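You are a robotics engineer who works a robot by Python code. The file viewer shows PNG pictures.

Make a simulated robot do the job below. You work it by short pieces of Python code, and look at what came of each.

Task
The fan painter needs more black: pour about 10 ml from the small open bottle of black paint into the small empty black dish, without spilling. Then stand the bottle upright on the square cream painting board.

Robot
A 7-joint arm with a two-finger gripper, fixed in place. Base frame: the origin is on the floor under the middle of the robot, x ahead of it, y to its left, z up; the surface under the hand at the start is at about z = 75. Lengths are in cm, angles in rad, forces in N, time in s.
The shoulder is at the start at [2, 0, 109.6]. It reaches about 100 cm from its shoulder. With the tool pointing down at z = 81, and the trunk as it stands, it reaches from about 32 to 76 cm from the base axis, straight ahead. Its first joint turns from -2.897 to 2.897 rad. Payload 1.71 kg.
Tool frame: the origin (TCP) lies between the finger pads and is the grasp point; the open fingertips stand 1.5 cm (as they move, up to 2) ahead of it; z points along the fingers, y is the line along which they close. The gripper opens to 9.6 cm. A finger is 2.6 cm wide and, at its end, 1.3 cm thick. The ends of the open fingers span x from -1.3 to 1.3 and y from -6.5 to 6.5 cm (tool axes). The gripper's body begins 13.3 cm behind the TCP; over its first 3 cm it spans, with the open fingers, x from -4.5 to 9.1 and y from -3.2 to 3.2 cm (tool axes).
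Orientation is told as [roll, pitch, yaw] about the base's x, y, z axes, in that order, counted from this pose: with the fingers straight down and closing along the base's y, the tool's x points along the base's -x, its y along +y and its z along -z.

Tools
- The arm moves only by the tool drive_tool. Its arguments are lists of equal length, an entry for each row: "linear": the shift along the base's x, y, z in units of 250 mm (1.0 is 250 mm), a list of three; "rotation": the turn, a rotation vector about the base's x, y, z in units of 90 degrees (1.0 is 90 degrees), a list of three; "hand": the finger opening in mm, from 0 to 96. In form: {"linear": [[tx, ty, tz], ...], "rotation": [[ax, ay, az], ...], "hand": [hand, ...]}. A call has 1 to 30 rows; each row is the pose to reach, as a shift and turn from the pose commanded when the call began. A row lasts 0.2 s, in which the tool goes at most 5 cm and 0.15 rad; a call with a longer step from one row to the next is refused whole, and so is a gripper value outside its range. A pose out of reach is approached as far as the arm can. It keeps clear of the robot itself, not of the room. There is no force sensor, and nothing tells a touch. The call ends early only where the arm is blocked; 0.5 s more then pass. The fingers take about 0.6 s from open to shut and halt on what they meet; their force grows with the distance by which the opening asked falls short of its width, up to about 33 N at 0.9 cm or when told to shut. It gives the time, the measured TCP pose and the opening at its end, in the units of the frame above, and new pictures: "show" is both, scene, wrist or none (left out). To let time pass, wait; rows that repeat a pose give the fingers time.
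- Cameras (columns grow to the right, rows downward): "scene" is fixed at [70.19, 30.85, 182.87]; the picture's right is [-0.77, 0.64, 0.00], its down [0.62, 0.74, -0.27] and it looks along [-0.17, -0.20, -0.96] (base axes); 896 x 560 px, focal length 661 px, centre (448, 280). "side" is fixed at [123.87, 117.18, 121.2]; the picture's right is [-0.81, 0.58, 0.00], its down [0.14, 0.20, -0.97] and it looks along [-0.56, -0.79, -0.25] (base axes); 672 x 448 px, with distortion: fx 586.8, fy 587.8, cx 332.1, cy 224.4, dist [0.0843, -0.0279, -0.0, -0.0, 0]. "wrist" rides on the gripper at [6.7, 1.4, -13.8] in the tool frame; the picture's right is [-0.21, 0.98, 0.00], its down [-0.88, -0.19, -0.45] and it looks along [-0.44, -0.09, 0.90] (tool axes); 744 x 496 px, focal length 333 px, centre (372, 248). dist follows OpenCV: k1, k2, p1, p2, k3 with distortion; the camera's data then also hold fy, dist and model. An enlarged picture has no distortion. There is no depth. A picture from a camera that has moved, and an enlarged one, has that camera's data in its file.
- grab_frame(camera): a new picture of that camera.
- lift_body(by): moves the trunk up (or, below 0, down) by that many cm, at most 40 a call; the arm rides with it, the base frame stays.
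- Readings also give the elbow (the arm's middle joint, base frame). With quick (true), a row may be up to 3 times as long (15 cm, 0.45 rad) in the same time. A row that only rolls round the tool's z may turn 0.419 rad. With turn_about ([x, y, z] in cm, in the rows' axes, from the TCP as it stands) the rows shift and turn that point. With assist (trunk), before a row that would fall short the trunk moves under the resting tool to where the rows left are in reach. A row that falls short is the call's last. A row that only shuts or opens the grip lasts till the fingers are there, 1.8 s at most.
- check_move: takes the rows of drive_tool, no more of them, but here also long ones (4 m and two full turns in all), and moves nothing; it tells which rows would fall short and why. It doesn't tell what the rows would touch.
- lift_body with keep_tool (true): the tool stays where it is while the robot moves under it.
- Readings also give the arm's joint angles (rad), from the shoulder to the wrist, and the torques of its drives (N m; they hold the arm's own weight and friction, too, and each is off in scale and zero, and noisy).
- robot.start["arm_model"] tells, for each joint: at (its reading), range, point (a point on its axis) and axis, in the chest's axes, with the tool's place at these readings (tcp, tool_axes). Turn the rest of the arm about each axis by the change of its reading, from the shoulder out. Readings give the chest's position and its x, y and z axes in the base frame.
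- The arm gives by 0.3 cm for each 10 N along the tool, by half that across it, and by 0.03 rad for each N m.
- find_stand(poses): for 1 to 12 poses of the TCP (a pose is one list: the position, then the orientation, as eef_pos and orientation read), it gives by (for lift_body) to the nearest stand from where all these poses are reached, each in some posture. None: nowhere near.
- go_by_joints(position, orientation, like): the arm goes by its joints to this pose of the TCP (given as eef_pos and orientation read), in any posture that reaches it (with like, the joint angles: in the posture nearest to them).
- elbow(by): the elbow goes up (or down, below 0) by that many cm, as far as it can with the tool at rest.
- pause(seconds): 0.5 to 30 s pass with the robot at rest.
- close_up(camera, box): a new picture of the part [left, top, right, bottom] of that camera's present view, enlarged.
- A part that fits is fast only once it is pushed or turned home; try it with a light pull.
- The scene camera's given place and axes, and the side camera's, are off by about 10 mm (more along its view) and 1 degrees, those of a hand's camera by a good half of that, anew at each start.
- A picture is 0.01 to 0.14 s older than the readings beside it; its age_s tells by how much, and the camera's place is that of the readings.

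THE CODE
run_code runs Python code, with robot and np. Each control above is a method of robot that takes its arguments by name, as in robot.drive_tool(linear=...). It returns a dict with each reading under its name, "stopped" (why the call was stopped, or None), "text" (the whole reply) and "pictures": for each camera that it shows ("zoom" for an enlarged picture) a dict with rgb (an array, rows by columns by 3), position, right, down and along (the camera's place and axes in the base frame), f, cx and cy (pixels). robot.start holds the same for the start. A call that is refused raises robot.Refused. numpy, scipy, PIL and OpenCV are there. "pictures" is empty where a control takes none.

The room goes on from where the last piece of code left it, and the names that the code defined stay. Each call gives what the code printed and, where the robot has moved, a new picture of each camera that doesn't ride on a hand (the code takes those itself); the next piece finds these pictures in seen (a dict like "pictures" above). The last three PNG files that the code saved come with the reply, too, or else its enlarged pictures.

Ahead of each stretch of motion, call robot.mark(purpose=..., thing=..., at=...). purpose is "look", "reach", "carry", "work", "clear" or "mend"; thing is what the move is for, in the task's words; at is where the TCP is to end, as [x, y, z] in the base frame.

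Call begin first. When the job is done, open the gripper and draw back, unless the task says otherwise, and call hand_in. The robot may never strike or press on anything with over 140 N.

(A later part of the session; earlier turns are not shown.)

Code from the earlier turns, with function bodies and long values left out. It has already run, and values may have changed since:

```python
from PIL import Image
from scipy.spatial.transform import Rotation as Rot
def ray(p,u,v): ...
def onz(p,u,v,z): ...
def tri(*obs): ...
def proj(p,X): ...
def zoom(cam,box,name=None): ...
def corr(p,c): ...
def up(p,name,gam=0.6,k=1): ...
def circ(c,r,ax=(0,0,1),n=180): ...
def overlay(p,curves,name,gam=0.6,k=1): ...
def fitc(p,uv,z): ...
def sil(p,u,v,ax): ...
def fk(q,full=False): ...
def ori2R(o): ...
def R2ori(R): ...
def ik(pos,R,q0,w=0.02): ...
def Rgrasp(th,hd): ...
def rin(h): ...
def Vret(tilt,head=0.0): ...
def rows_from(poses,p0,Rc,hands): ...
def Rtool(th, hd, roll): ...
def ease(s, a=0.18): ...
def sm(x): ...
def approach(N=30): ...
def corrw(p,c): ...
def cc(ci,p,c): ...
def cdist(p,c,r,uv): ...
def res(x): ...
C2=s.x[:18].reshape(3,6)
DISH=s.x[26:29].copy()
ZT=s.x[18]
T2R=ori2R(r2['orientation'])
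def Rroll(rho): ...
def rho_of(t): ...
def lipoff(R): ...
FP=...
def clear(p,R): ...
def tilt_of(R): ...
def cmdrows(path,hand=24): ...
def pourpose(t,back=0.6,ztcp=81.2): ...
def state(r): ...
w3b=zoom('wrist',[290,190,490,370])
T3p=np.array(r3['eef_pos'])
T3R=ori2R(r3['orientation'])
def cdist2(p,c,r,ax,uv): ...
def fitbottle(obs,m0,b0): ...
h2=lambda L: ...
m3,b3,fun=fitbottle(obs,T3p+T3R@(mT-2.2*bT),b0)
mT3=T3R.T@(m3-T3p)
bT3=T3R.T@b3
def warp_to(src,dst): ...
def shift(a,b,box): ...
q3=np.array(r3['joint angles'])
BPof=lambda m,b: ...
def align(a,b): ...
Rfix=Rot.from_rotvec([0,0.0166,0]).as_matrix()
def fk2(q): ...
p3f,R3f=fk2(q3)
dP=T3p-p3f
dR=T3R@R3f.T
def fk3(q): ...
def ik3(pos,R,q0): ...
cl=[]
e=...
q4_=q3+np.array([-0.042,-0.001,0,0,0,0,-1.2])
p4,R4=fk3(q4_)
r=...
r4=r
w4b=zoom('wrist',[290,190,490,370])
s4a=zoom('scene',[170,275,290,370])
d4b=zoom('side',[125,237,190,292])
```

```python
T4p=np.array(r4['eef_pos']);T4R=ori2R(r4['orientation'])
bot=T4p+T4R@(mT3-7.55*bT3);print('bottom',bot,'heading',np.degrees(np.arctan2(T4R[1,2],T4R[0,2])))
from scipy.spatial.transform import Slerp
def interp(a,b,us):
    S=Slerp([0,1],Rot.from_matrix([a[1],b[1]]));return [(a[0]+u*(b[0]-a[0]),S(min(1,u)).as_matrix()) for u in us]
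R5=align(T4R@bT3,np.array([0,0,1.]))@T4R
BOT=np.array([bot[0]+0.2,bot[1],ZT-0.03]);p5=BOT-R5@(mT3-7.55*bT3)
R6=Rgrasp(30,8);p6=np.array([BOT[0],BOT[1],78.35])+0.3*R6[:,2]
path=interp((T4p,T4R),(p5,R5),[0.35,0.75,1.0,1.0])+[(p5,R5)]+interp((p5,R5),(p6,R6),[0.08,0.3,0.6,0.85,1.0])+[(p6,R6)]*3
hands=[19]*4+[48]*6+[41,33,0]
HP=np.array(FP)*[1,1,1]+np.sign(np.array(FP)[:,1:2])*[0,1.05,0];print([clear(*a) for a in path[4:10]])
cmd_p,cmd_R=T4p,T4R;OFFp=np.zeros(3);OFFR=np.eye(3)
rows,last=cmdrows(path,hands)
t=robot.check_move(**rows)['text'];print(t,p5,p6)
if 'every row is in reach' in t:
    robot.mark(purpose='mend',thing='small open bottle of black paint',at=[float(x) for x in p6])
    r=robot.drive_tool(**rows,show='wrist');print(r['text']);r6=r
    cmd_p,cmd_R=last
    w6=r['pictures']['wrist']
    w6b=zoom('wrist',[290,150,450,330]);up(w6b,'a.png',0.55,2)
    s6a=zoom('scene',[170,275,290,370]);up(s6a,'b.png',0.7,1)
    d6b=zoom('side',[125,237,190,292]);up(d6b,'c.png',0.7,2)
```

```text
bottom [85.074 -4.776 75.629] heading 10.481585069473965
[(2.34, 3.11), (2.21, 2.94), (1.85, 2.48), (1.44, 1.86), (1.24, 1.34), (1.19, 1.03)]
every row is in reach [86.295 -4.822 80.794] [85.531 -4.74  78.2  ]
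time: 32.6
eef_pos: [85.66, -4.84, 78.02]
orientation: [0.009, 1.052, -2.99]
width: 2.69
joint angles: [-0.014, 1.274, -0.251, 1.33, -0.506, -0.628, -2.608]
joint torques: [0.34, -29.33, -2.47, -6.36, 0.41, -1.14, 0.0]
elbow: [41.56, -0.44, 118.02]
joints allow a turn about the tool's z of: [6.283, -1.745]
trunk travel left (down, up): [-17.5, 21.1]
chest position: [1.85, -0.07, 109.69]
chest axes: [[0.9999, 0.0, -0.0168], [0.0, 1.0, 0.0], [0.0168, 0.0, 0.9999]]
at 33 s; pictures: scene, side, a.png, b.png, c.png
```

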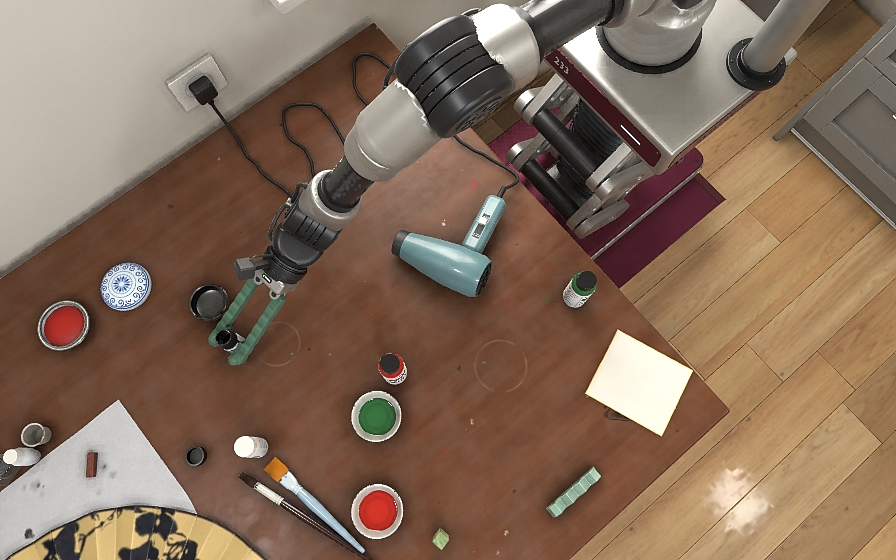

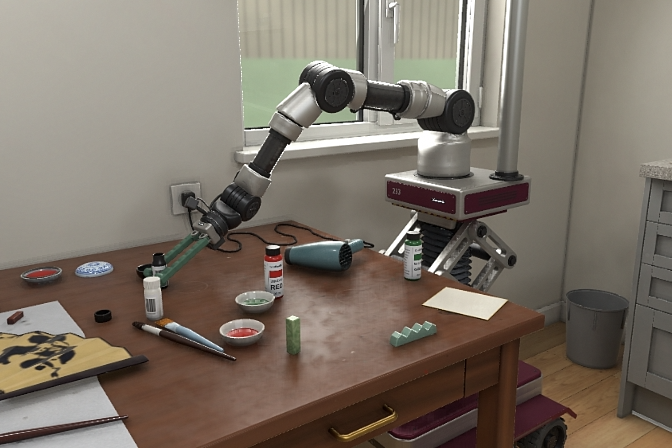

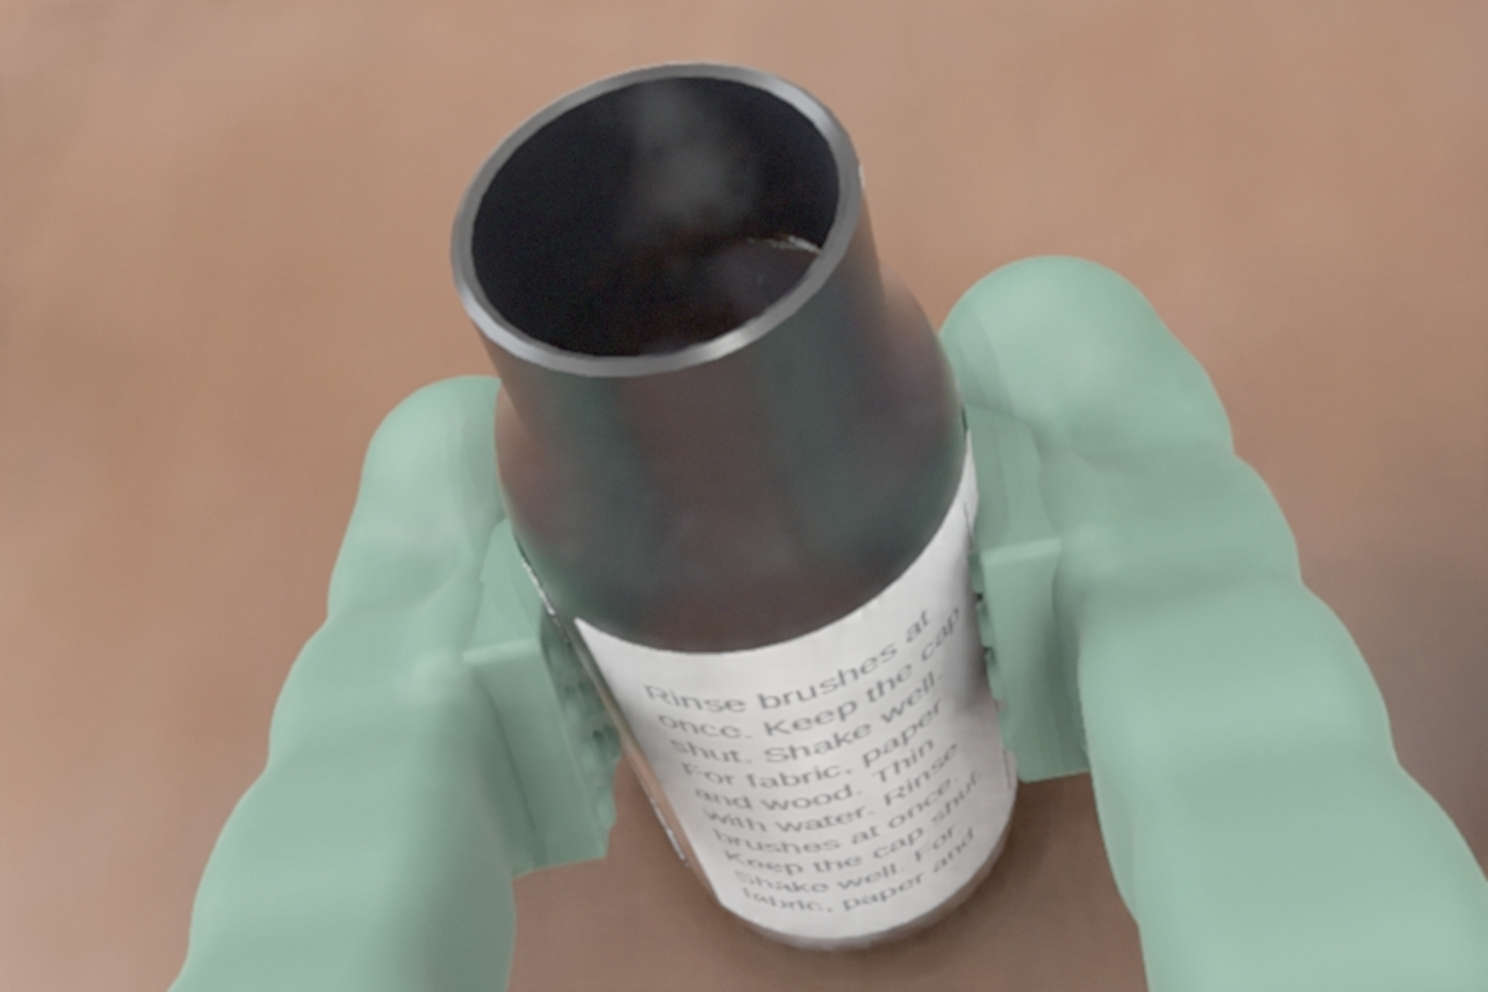

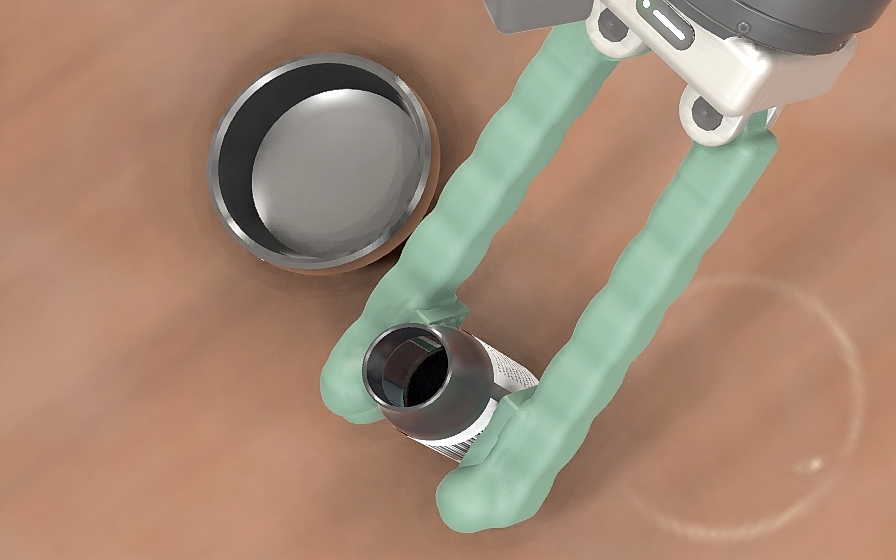

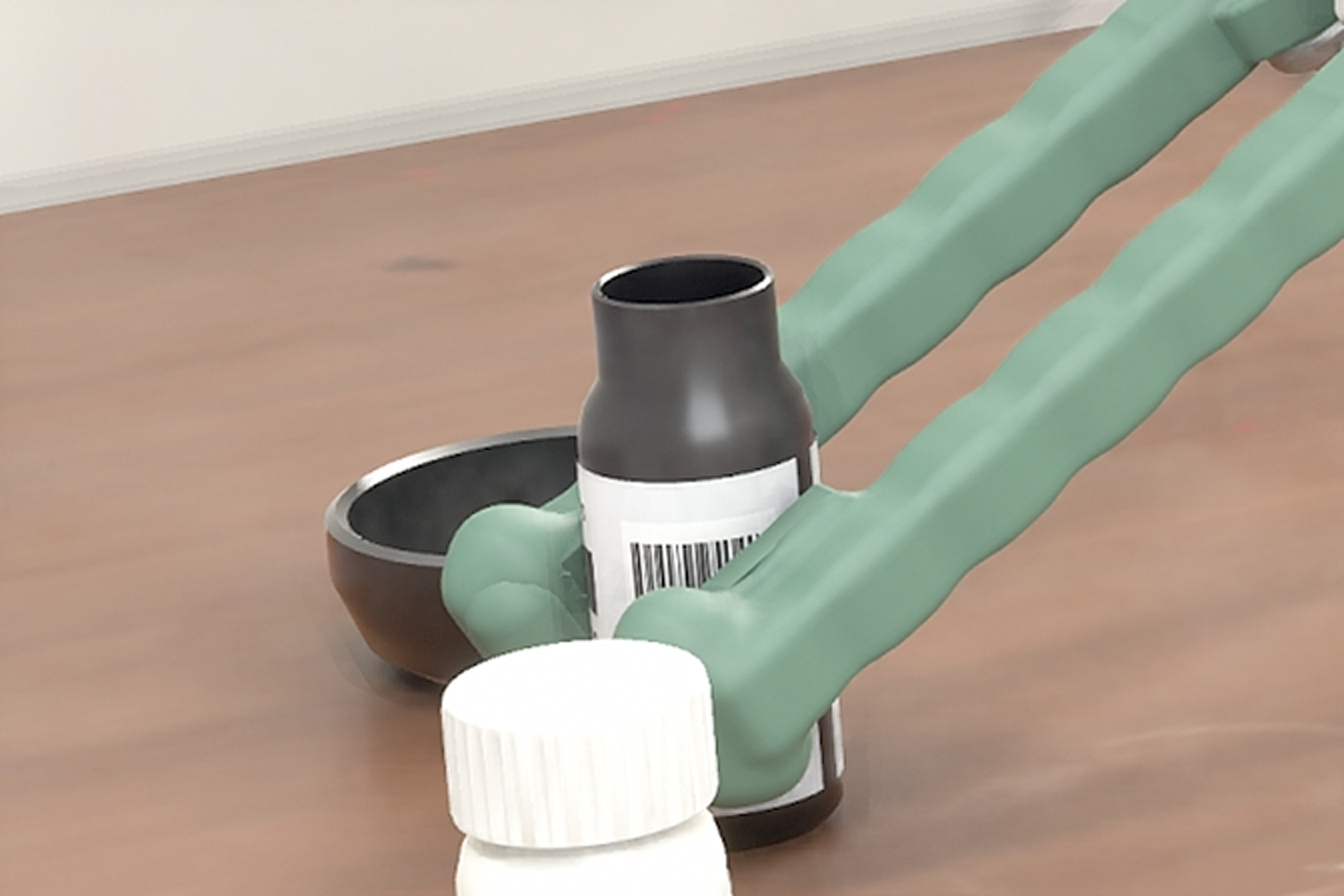

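```python
T6p=np.array(r6['eef_pos']);T6R=ori2R(r6['orientation'])
qw=corrw(w6b,C2[2]);qs=corr(s6a,C2[0]);qd=corr(d6b,C2[1])
obs=[(qw,0,1.168,h2([(451,250),(690,62),(862,190),(610,376)]),1),
(qw,2.3,1.55,h2([(578,620),(720,653),(850,617),(930,545),(968,445)]),1),
(qw,7.03,1.55,h2([(730,912),(830,943),(930,918),(1000,845)]),1),
(qs,0,1.168,[(362,368),(449,363),(410,323),(402,412)],.7),
(qd,0,1.168,h2([(592,292),(775,272),(700,253),(660,309)]),.7),(qd,2.3,1.55,h2([(582,474),(680,482),(795,459)]),.5),(qd,7.03,1.55,h2([(725,814),(780,806),(820,790)]),.5)]
m6,b6,fun=fitbottle(obs,np.array([85.3,-4.8,82.6]),np.array([0,0,1.]))
print(np.round(fun,1));print(m6,b6,np.degrees(np.arccos(b6[2])))
print('tool',T6R.T@(m6-T6p),T6R.T@b6)
# the paint film's edge seen at 62 degrees gives the fill
qw3=corrw(w3b,C2[2])
for u,v in h2([(668,340),(700,324),(745,326),(612,440),(650,405)]):
    o,d=ray(qw3,u,v);ts=np.arange(5,20,0.005);P=o+ts[:,None]*d;h=-(P-m3)@b3;rr=np.linalg.norm((P-m3)+h[:,None]*b3,axis=1)
    i=np.where((h>0)&(rr>rin(h)))[0][0];lip=m3[2]-1.05*np.sqrt(1-b3[2]**2)
    print('h',round(h[i],2),'head',round(P[i,2]-lip,2),'V',round(Vret(62.1,P[i,2]-lip),1))
OFFp=cmd_p-T6p;OFFR=cmd_R@T6R.T
path=[(T6p+np.array([0,-0.1*u,2.2*u]),T6R) for u in (0.15,0.45,0.8,1.0)]
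rows,last=cmdrows(path,0)
robot.mark(purpose='carry',thing='small open bottle of black paint',at=[float(x) for x in path[-1][0]])
r=robot.drive_tool(**rows);print(r['text']);r7=r;cmd_p,cmd_R=last
w7b=zoom('wrist',[290,150,450,330]);up(w7b,'a.png',0.55,1)
d7b=zoom('side',[125,232,190,292]);up(d7b,'b.png',0.7,1)
print('label',shift(w6b['rgb'],w7b['rgb'],(330,310,480,460)),'mouth',shift(w6b['rgb'],w7b['rgb'],(235,130,400,200)))
```

```text
[ 0.  -0.2 -1.2 -1.4 -0.8  0.3  1.5  0.1  0.5  0.1 -0.  -0.2 -0.8  0.1
  2.1  0.  -0.1 -0.   1.9 -3.3 -0.1 -0.8 -0.9 -0.4 -1.7  0.1 -0.6 -0.7]
[85.263 -5.046 82.633] [0.007 0.002 1.   ] 0.4443070470575605
tool [ 3.796  0.167 -2.653] [ 0.872  0.003 -0.489]
h 1.97 head -0.51 V 26.7
h 1.8 head -0.66 V 25.0
h 1.24 head -0.54 V 26.4
h 2.78 head -0.19 V 30.4
h 2.71 head -0.52 V 26.6
time: 34.3
eef_pos: [85.42, -5.07, 80.31]
orientation: [0.009, 1.05, -2.988]
width: 2.69
joint angles: [-0.016, 1.223, -0.255, 1.368, -0.531, -0.62, -2.59]
joint torques: [0.62, -29.4, -1.99, -6.56, 0.46, -1.28, 0.01]
elbow: [40.99, -0.3, 120.01]
joints allow a turn about the tool's z of: [6.283, -1.92]
trunk travel left (down, up): [-17.5, 21.1]
chest position: [1.84, -0.07, 109.69]
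chest axes: [[0.9999, 0.0, -0.0167], [0.0, 1.0, 0.0], [0.0167, 0.0, 0.9999]]
label [-0.189  0.41 ] mouth [0.073 0.041]
at 34 s; pictures: scene, side, a.png, b.png
```

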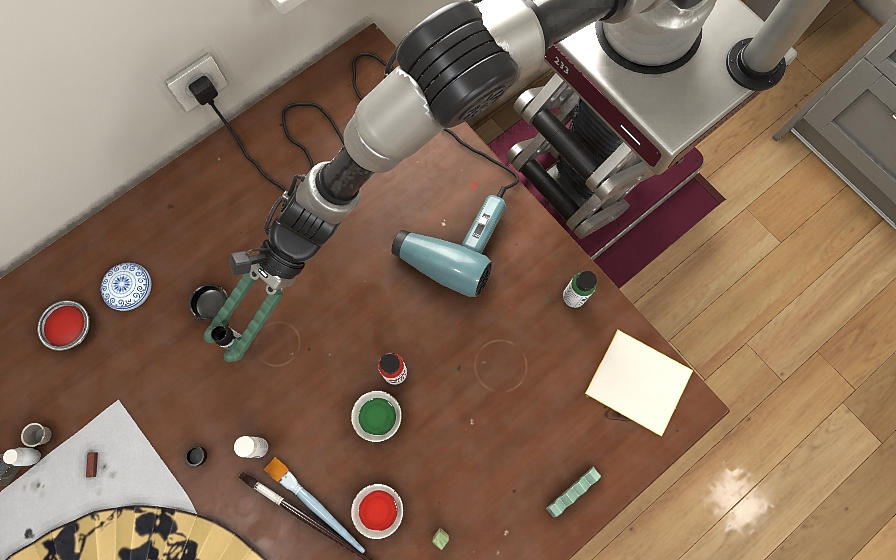

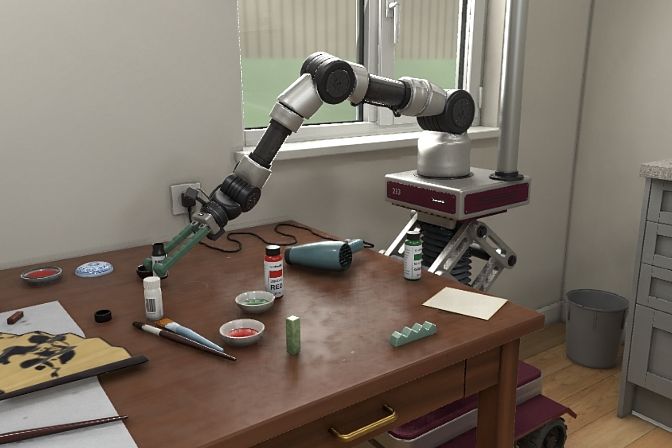

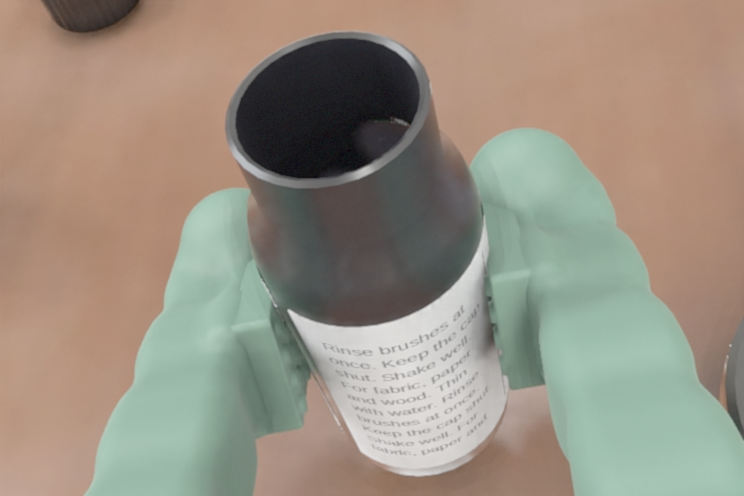

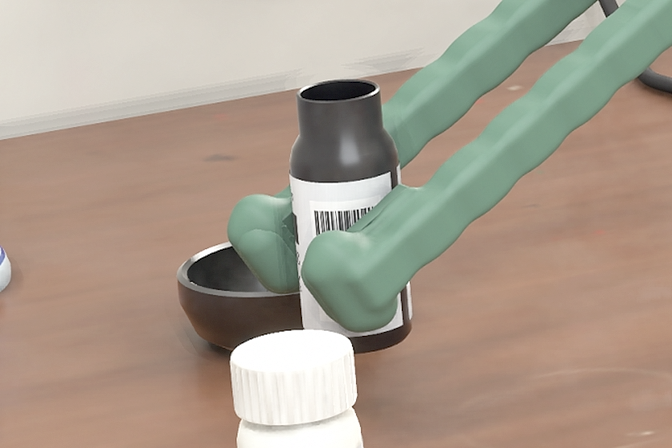

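```python
T7p=np.array(r7['eef_pos']);T7R=ori2R(r7['orientation'])
bT=T6R.T@(0.5*(b6+[0,0,1]));bT/=np.linalg.norm(bT);mT=T6R.T@(m6-T6p)
T2R_old=T2R;T2R=T7R   # base of the roll
HP=np.vstack([FP,BPof(mT,bT)])
OFFp=cmd_p-T7p;OFFR=cmd_R@T7R.T;print(OFFp)
ZP=81.15
for t in (68,75,80,85):
    p,R=pourpose(t,ztcp=ZP);print(t,p,p+lipoff(R),clear(p,R))
pe,Re=pourpose(68,ztcp=ZP);rhoe=rho_of(68)
N=16;path=[]
for u in ease(np.arange(1,N+1)/N,0.3):
    p=T7p+(pe-T7p)*u;p[2]=T7p[2]+(pe[2]-T7p[2])*(1-(1-u)**2)
    path.append((p,Rroll(rhoe*u)))
cl=np.array([clear(*a) for a in path]);print(cl.min(0))
rows,last=cmdrows(path,0)
t=robot.check_move(**rows)['text'];print(t)
if 'every row is in reach' in t and cl[:,0].min()>0.65:
    robot.mark(purpose='carry',thing='small open bottle of black paint',at=[float(x) for x in pe])
    r=robot.drive_tool(**rows,show='wrist');print(r['text']);r8=r
    cmd_p,cmd_R=last;state(r)
    w8=r['pictures']['wrist'];Image.fromarray(w8['rgb']).save('a.png')
    w8a=zoom('wrist',[300,15,630,255]);up(w8a,'b.png',0.55,2)
    d8a=zoom('side',[115,225,205,295],'c.png')
    s8a=zoom('scene',[170,275,290,370])
```

```text
[0.111 0.23  0.09 ]
68 [86.307 -8.292 81.15 ] [ 84.714 -12.712  81.887] (0.84, 2.22)
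75 [86.609 -8.356 81.15 ] [ 84.747 -12.722  81.337] (0.95, 2.35)
80 [86.831 -8.46  81.15 ] [ 84.774 -12.731  80.945] (1.07, 2.29)
85 [87.056 -8.615 81.15 ] [ 84.802 -12.742  80.558] (1.19, 2.2)
[0.84 2.13]
every row is in reach
time: 38.1
eef_pos: [86.43, -8.25, 81.22]
orientation: [-1.039, 0.153, 1.796]
width: 2.69
joint angles: [0.377, 1.236, 0.344, 1.314, -0.454, -0.38, -1.805]
joint torques: [0.02, -29.87, 3.69, -6.61, 0.02, -1.25, 0.07]
elbow: [38.66, -13.17, 119.09]
joints allow a turn about the tool's z of: [6.283, -3.316]
trunk travel left (down, up): [-17.5, 21.1]
chest position: [1.73, 0.01, 109.47]
chest axes: [[0.9999, 0.0, -0.0167], [0.0, 1.0, 0.0], [0.0167, 0.0, 0.9999]]
t 38.1 tcp [86.43 -8.25 81.22] tilt 67.9 lip [ 84.811 -12.659  81.966] clear (0.94, 2.29) w 2.69 None
at 41 s; pictures: scene, side, a.png, b.png, c.png
```

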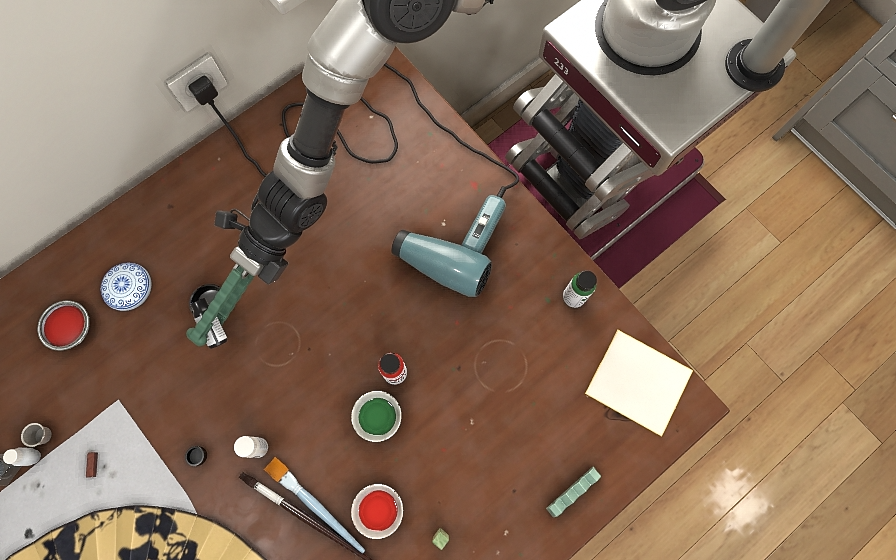

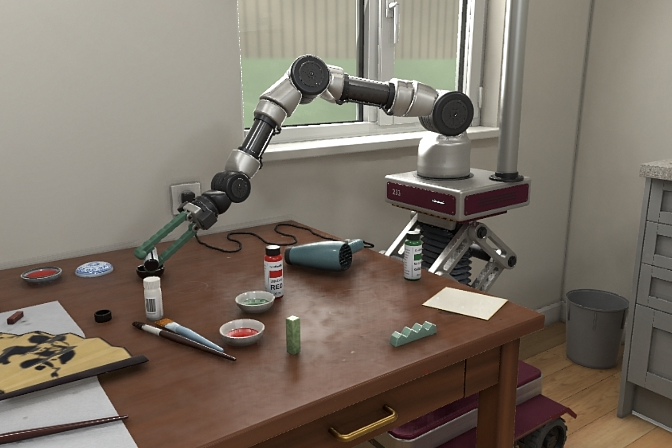

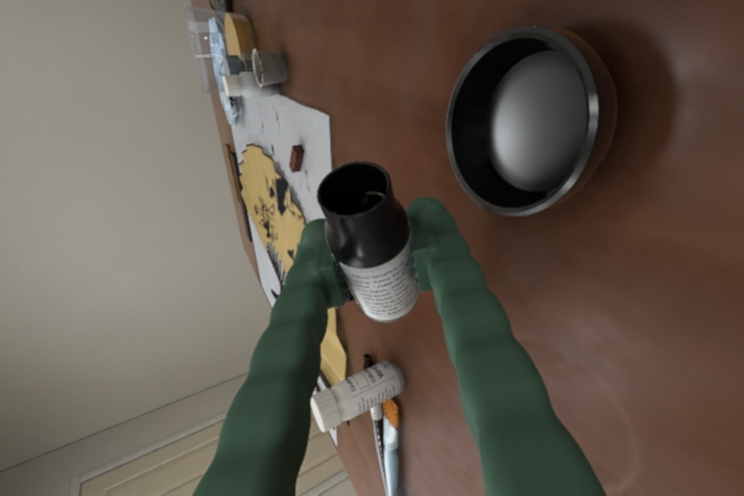

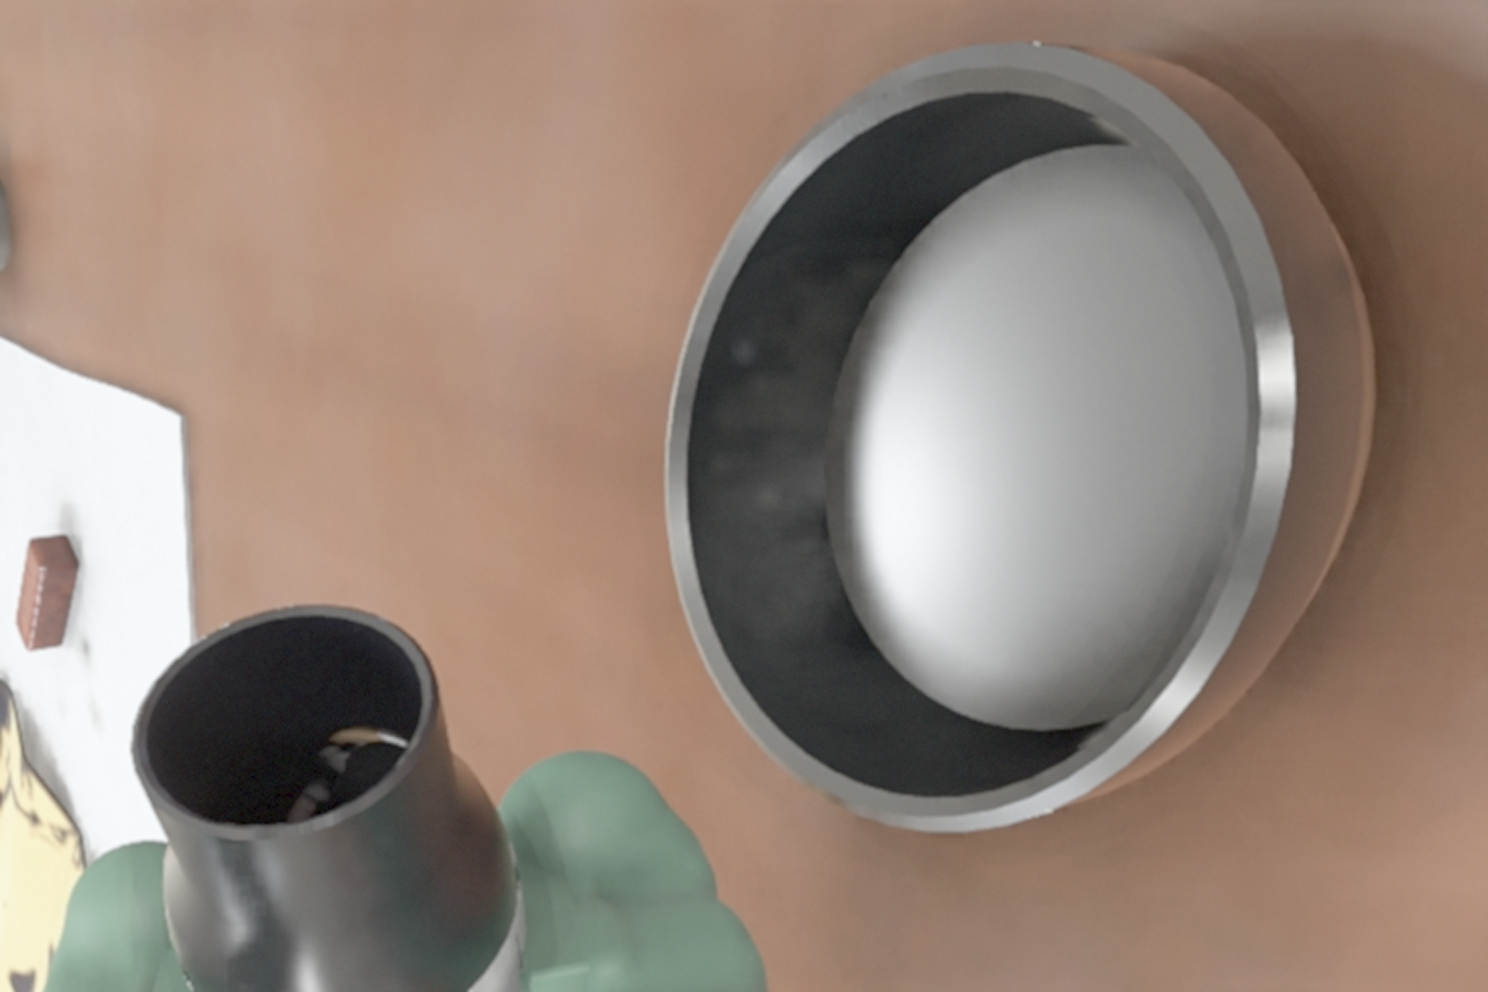

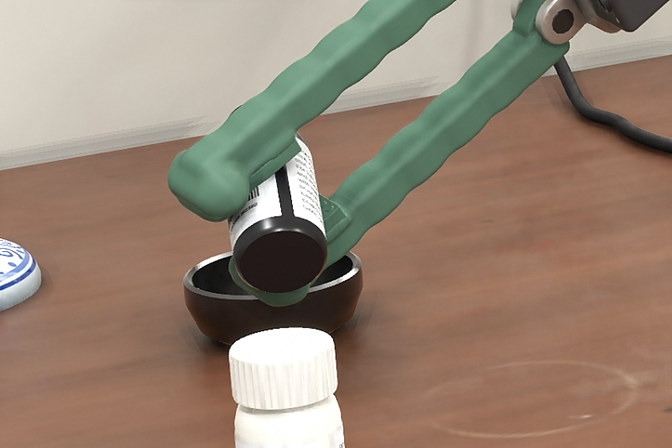

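```python
T8p=np.array(r8['eef_pos']);T8R=ori2R(r8['orientation'])
m8=T8p+T8R@mT;b8=T8R@bT;L=T8p+lipoff(T8R)
qw=corrw(w8a,C2[2])
plumb=np.array([[L[0],L[1],z] for z in np.linspace(L[2],75.57,30)])
overlay(qw,[circ(m8,1.168,b8,60),circ(DISH,3.078,n=90),circ([*DISH[:2],75.57],2.5,n=90),plumb],'a.png',0.55,2)
overlay(corr(s8a,C2[0]),[circ(m8,1.168,b8,40),circ(DISH,3.078,n=60),circ(m8-7.03*b8,1.55,b8,40),plumb],'b.png',0.7,1)
for u,v in h2([(330,738),(365,729),(408,743),(292,812)]):
    o,d=ray(qw,u,v);ts=np.arange(3,20,0.005);P=o+ts[:,None]*d;h=-(P-m8)@b8;rr=np.linalg.norm((P-m8)+h[:,None]*b8,axis=1)
    i=np.where((h>0)&(rr>rin(h)))[0][0];lip=m8[2]-1.05*np.sqrt(1-b8[2]**2)
    print('h',round(h[i],2),'head',round(P[i,2]-lip,2),'V',round(Vret(67.9,P[i,2]-lip),1))
for t in range(72,90,1): print(t,round(Vret(t),1),round(Vret(t,0.1),1),round(Vret(t,0.2),1))
```

```text
h 2.06 head -0.36 V 23.7
h 1.96 head -0.58 V 20.5
h 0.0 head 0.56 V 35.6
h 0.0 head 1.43 V 41.5
72 24.8 26.5 28.1
73 23.6 25.3 27.1
74 22.3 24.1 25.9
75 21.0 22.8 24.7
76 19.7 21.5 23.4
77 18.4 20.2 22.1
78 17.0 18.8 20.7
79 15.7 17.5 19.4
80 14.3 16.1 18.0
81 13.0 14.8 16.6
82 11.7 13.5 15.3
83 10.4 12.1 13.9
84 9.2 10.8 12.6
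85 7.9 9.6 11.3
86 6.8 8.3 10.0
87 5.6 7.2 8.8
88 4.6 6.0 7.6
89 3.6 4.9 6.5
at 41 s; pictures: a.png, b.png
```

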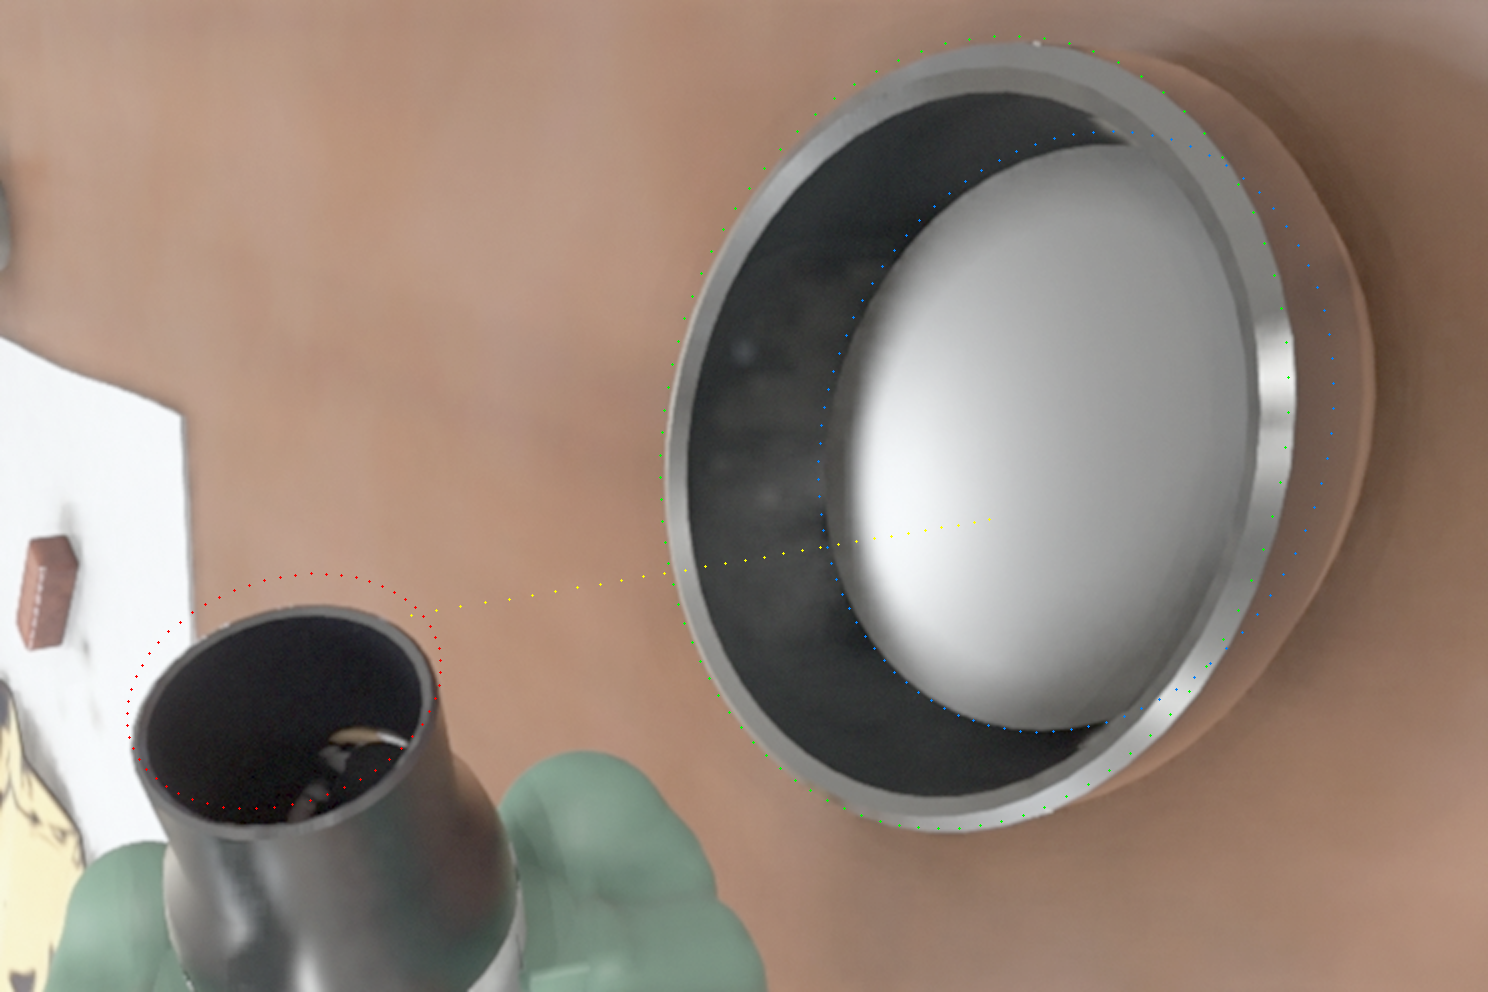

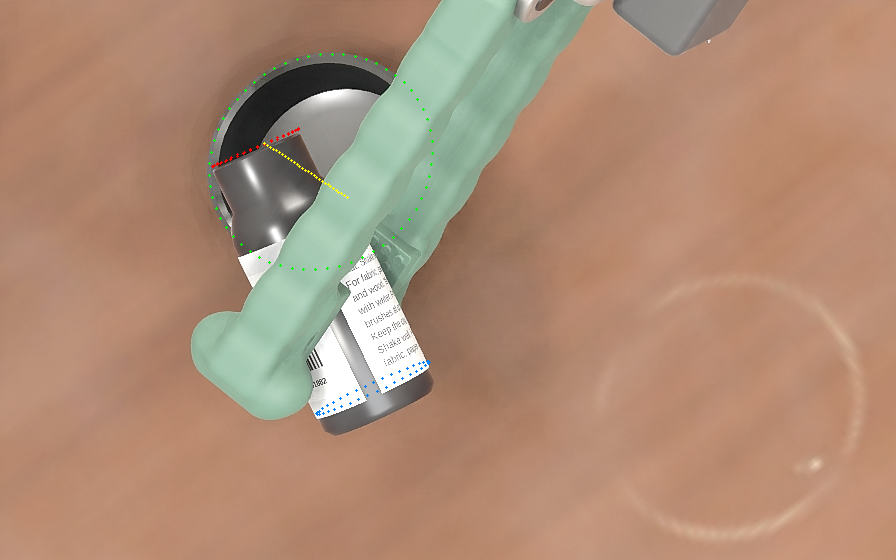

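```python
for t in (72,75,81,85):
    p,R=pourpose(t,back=0.15,ztcp=81.15);print(t,p,p+lipoff(R),clear(p,R))
OFFp=cmd_p-T8p;OFFR=cmd_R@T8R.T
N=7;us=ease(np.arange(1,N+1)/N,0.3)
path=[]
for u in us:
    p,R=pourpose(68+13*u,back=0.6-0.45*min(1,u*1.6),ztcp=81.2-0.1*u);path.append((p,R))
cl=np.array([clear(*a) for a in path]);print(cl.min(0))
rows,last=cmdrows(path,0)
PP=[]
if cl[:,0].min()>0.6:
    robot.mark(purpose='work',thing='pour black paint into the small black dish',at=[float(x) for x in path[-1][0]])
    r=robot.drive_tool(**rows);r9=r;cmd_p,cmd_R=last
    PP.append(zoom('wrist',[300,15,630,255]))
    PP.append(zoom('wrist',[300,15,630,255]))
    rp=robot.pause(seconds=1.0)
    PP.append(zoom('wrist',[300,15,630,255]))
    state(r);state(rp)
    for p,n in zip(PP,'abc'): up(p,n+'.png',0.55,1 if n!='c' else 2)
```

```text
72 [86.354 -8.75  81.15 ] [ 84.608 -13.15   81.573] (0.62, 2.29)
75 [86.474 -8.785 81.15 ] [ 84.612 -13.151  81.337] (0.63, 2.35)
81 [86.716 -8.907 81.15 ] [ 84.62  -13.154  80.867] (0.76, 2.27)
85 [86.88  -9.029 81.15 ] [ 84.626 -13.156  80.558] (0.86, 2.2)
[0.65 2.22]
t 42.8 tcp [86.73 -8.78 81.05] tilt 80.94 lip [ 84.625 -13.022  80.773] clear (0.77, 2.17) w 2.69 None
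t 44.4 tcp [86.73 -8.78 81.06] tilt 80.86 lip [ 84.632 -13.026  80.789] clear (0.78, 2.18) w 2.69 None
at 45 s; pictures: scene, side, a.png, b.png, c.png
```

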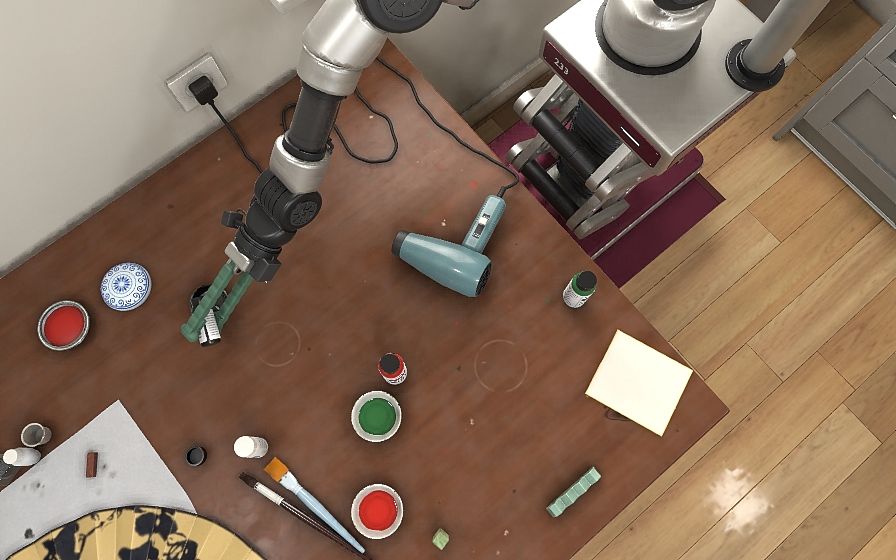

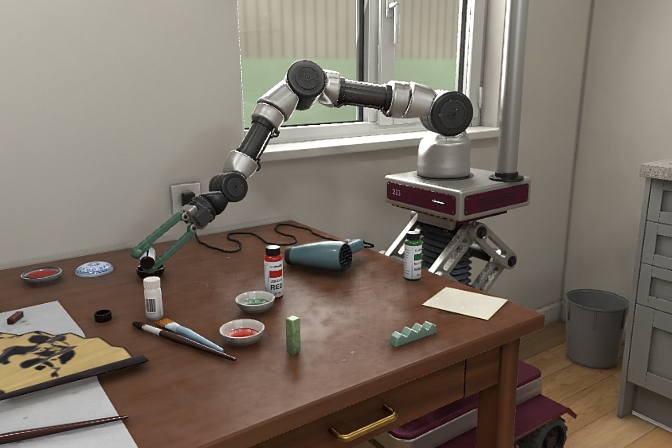

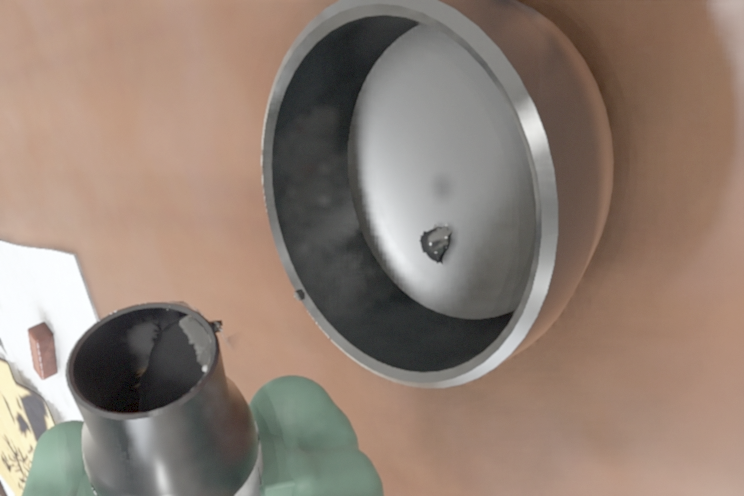

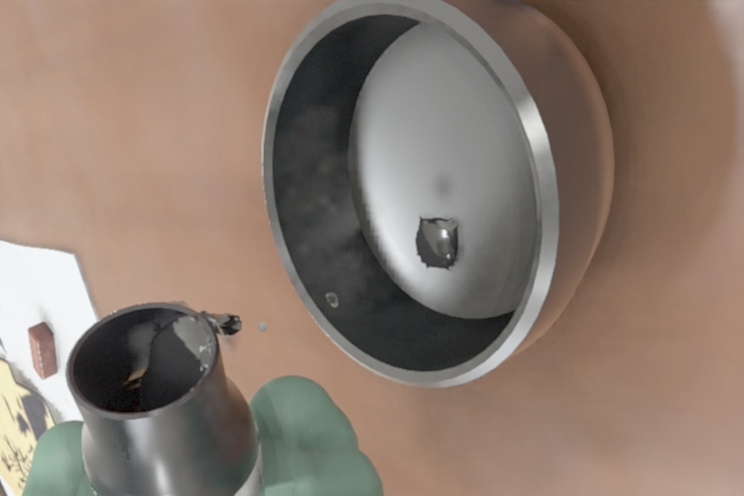

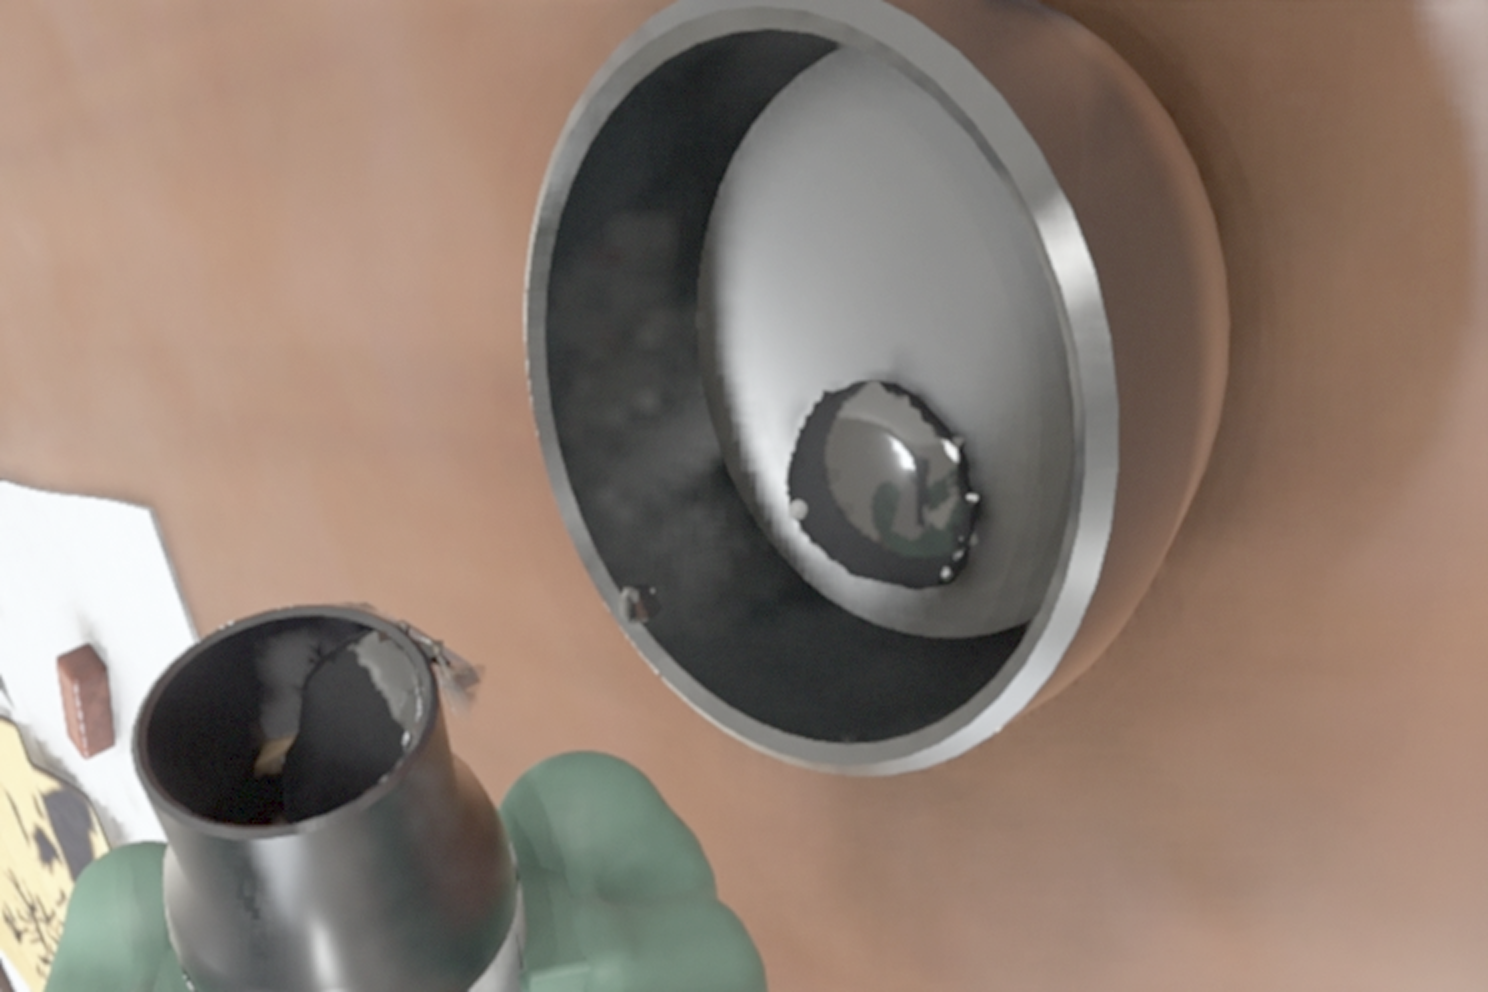

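```python
BOX=[340,0,630,215]
us=ease(np.arange(1,5)/4,0.3)
path=[pourpose(81+4*u,back=0.15-0.35*u,ztcp=81.1+0.1*u) for u in us]
rows,last=cmdrows(path,0)
robot.mark(purpose='work',thing='pour black paint into the small black dish',at=[float(x) for x in path[-1][0]])
r=robot.drive_tool(**rows);r10=r;cmd_p,cmd_R=last
P1_=zoom('wrist',BOX)
rp=robot.pause(seconds=1.0)
P2_=zoom('wrist',BOX);S2_=zoom('scene',[180,275,240,335])
state(r);state(rp)
up(P1_,'a.png',0.55,1);up(P2_,'b.png',0.55,2);up(S2_,'c.png',0.6,1)
```

```text
t 46.2 tcp [86.7  -9.31 81.16] tilt 84.87 lip [ 84.439 -13.435  80.576] clear (0.63, 2.22) w 2.69 None
t 47.6 tcp [86.71 -9.29 81.17] tilt 84.76 lip [ 84.448 -13.416  80.594] clear (0.65, 2.23) w 2.69 None
at 48 s; pictures: scene, side, a.png, b.png, c.png
```

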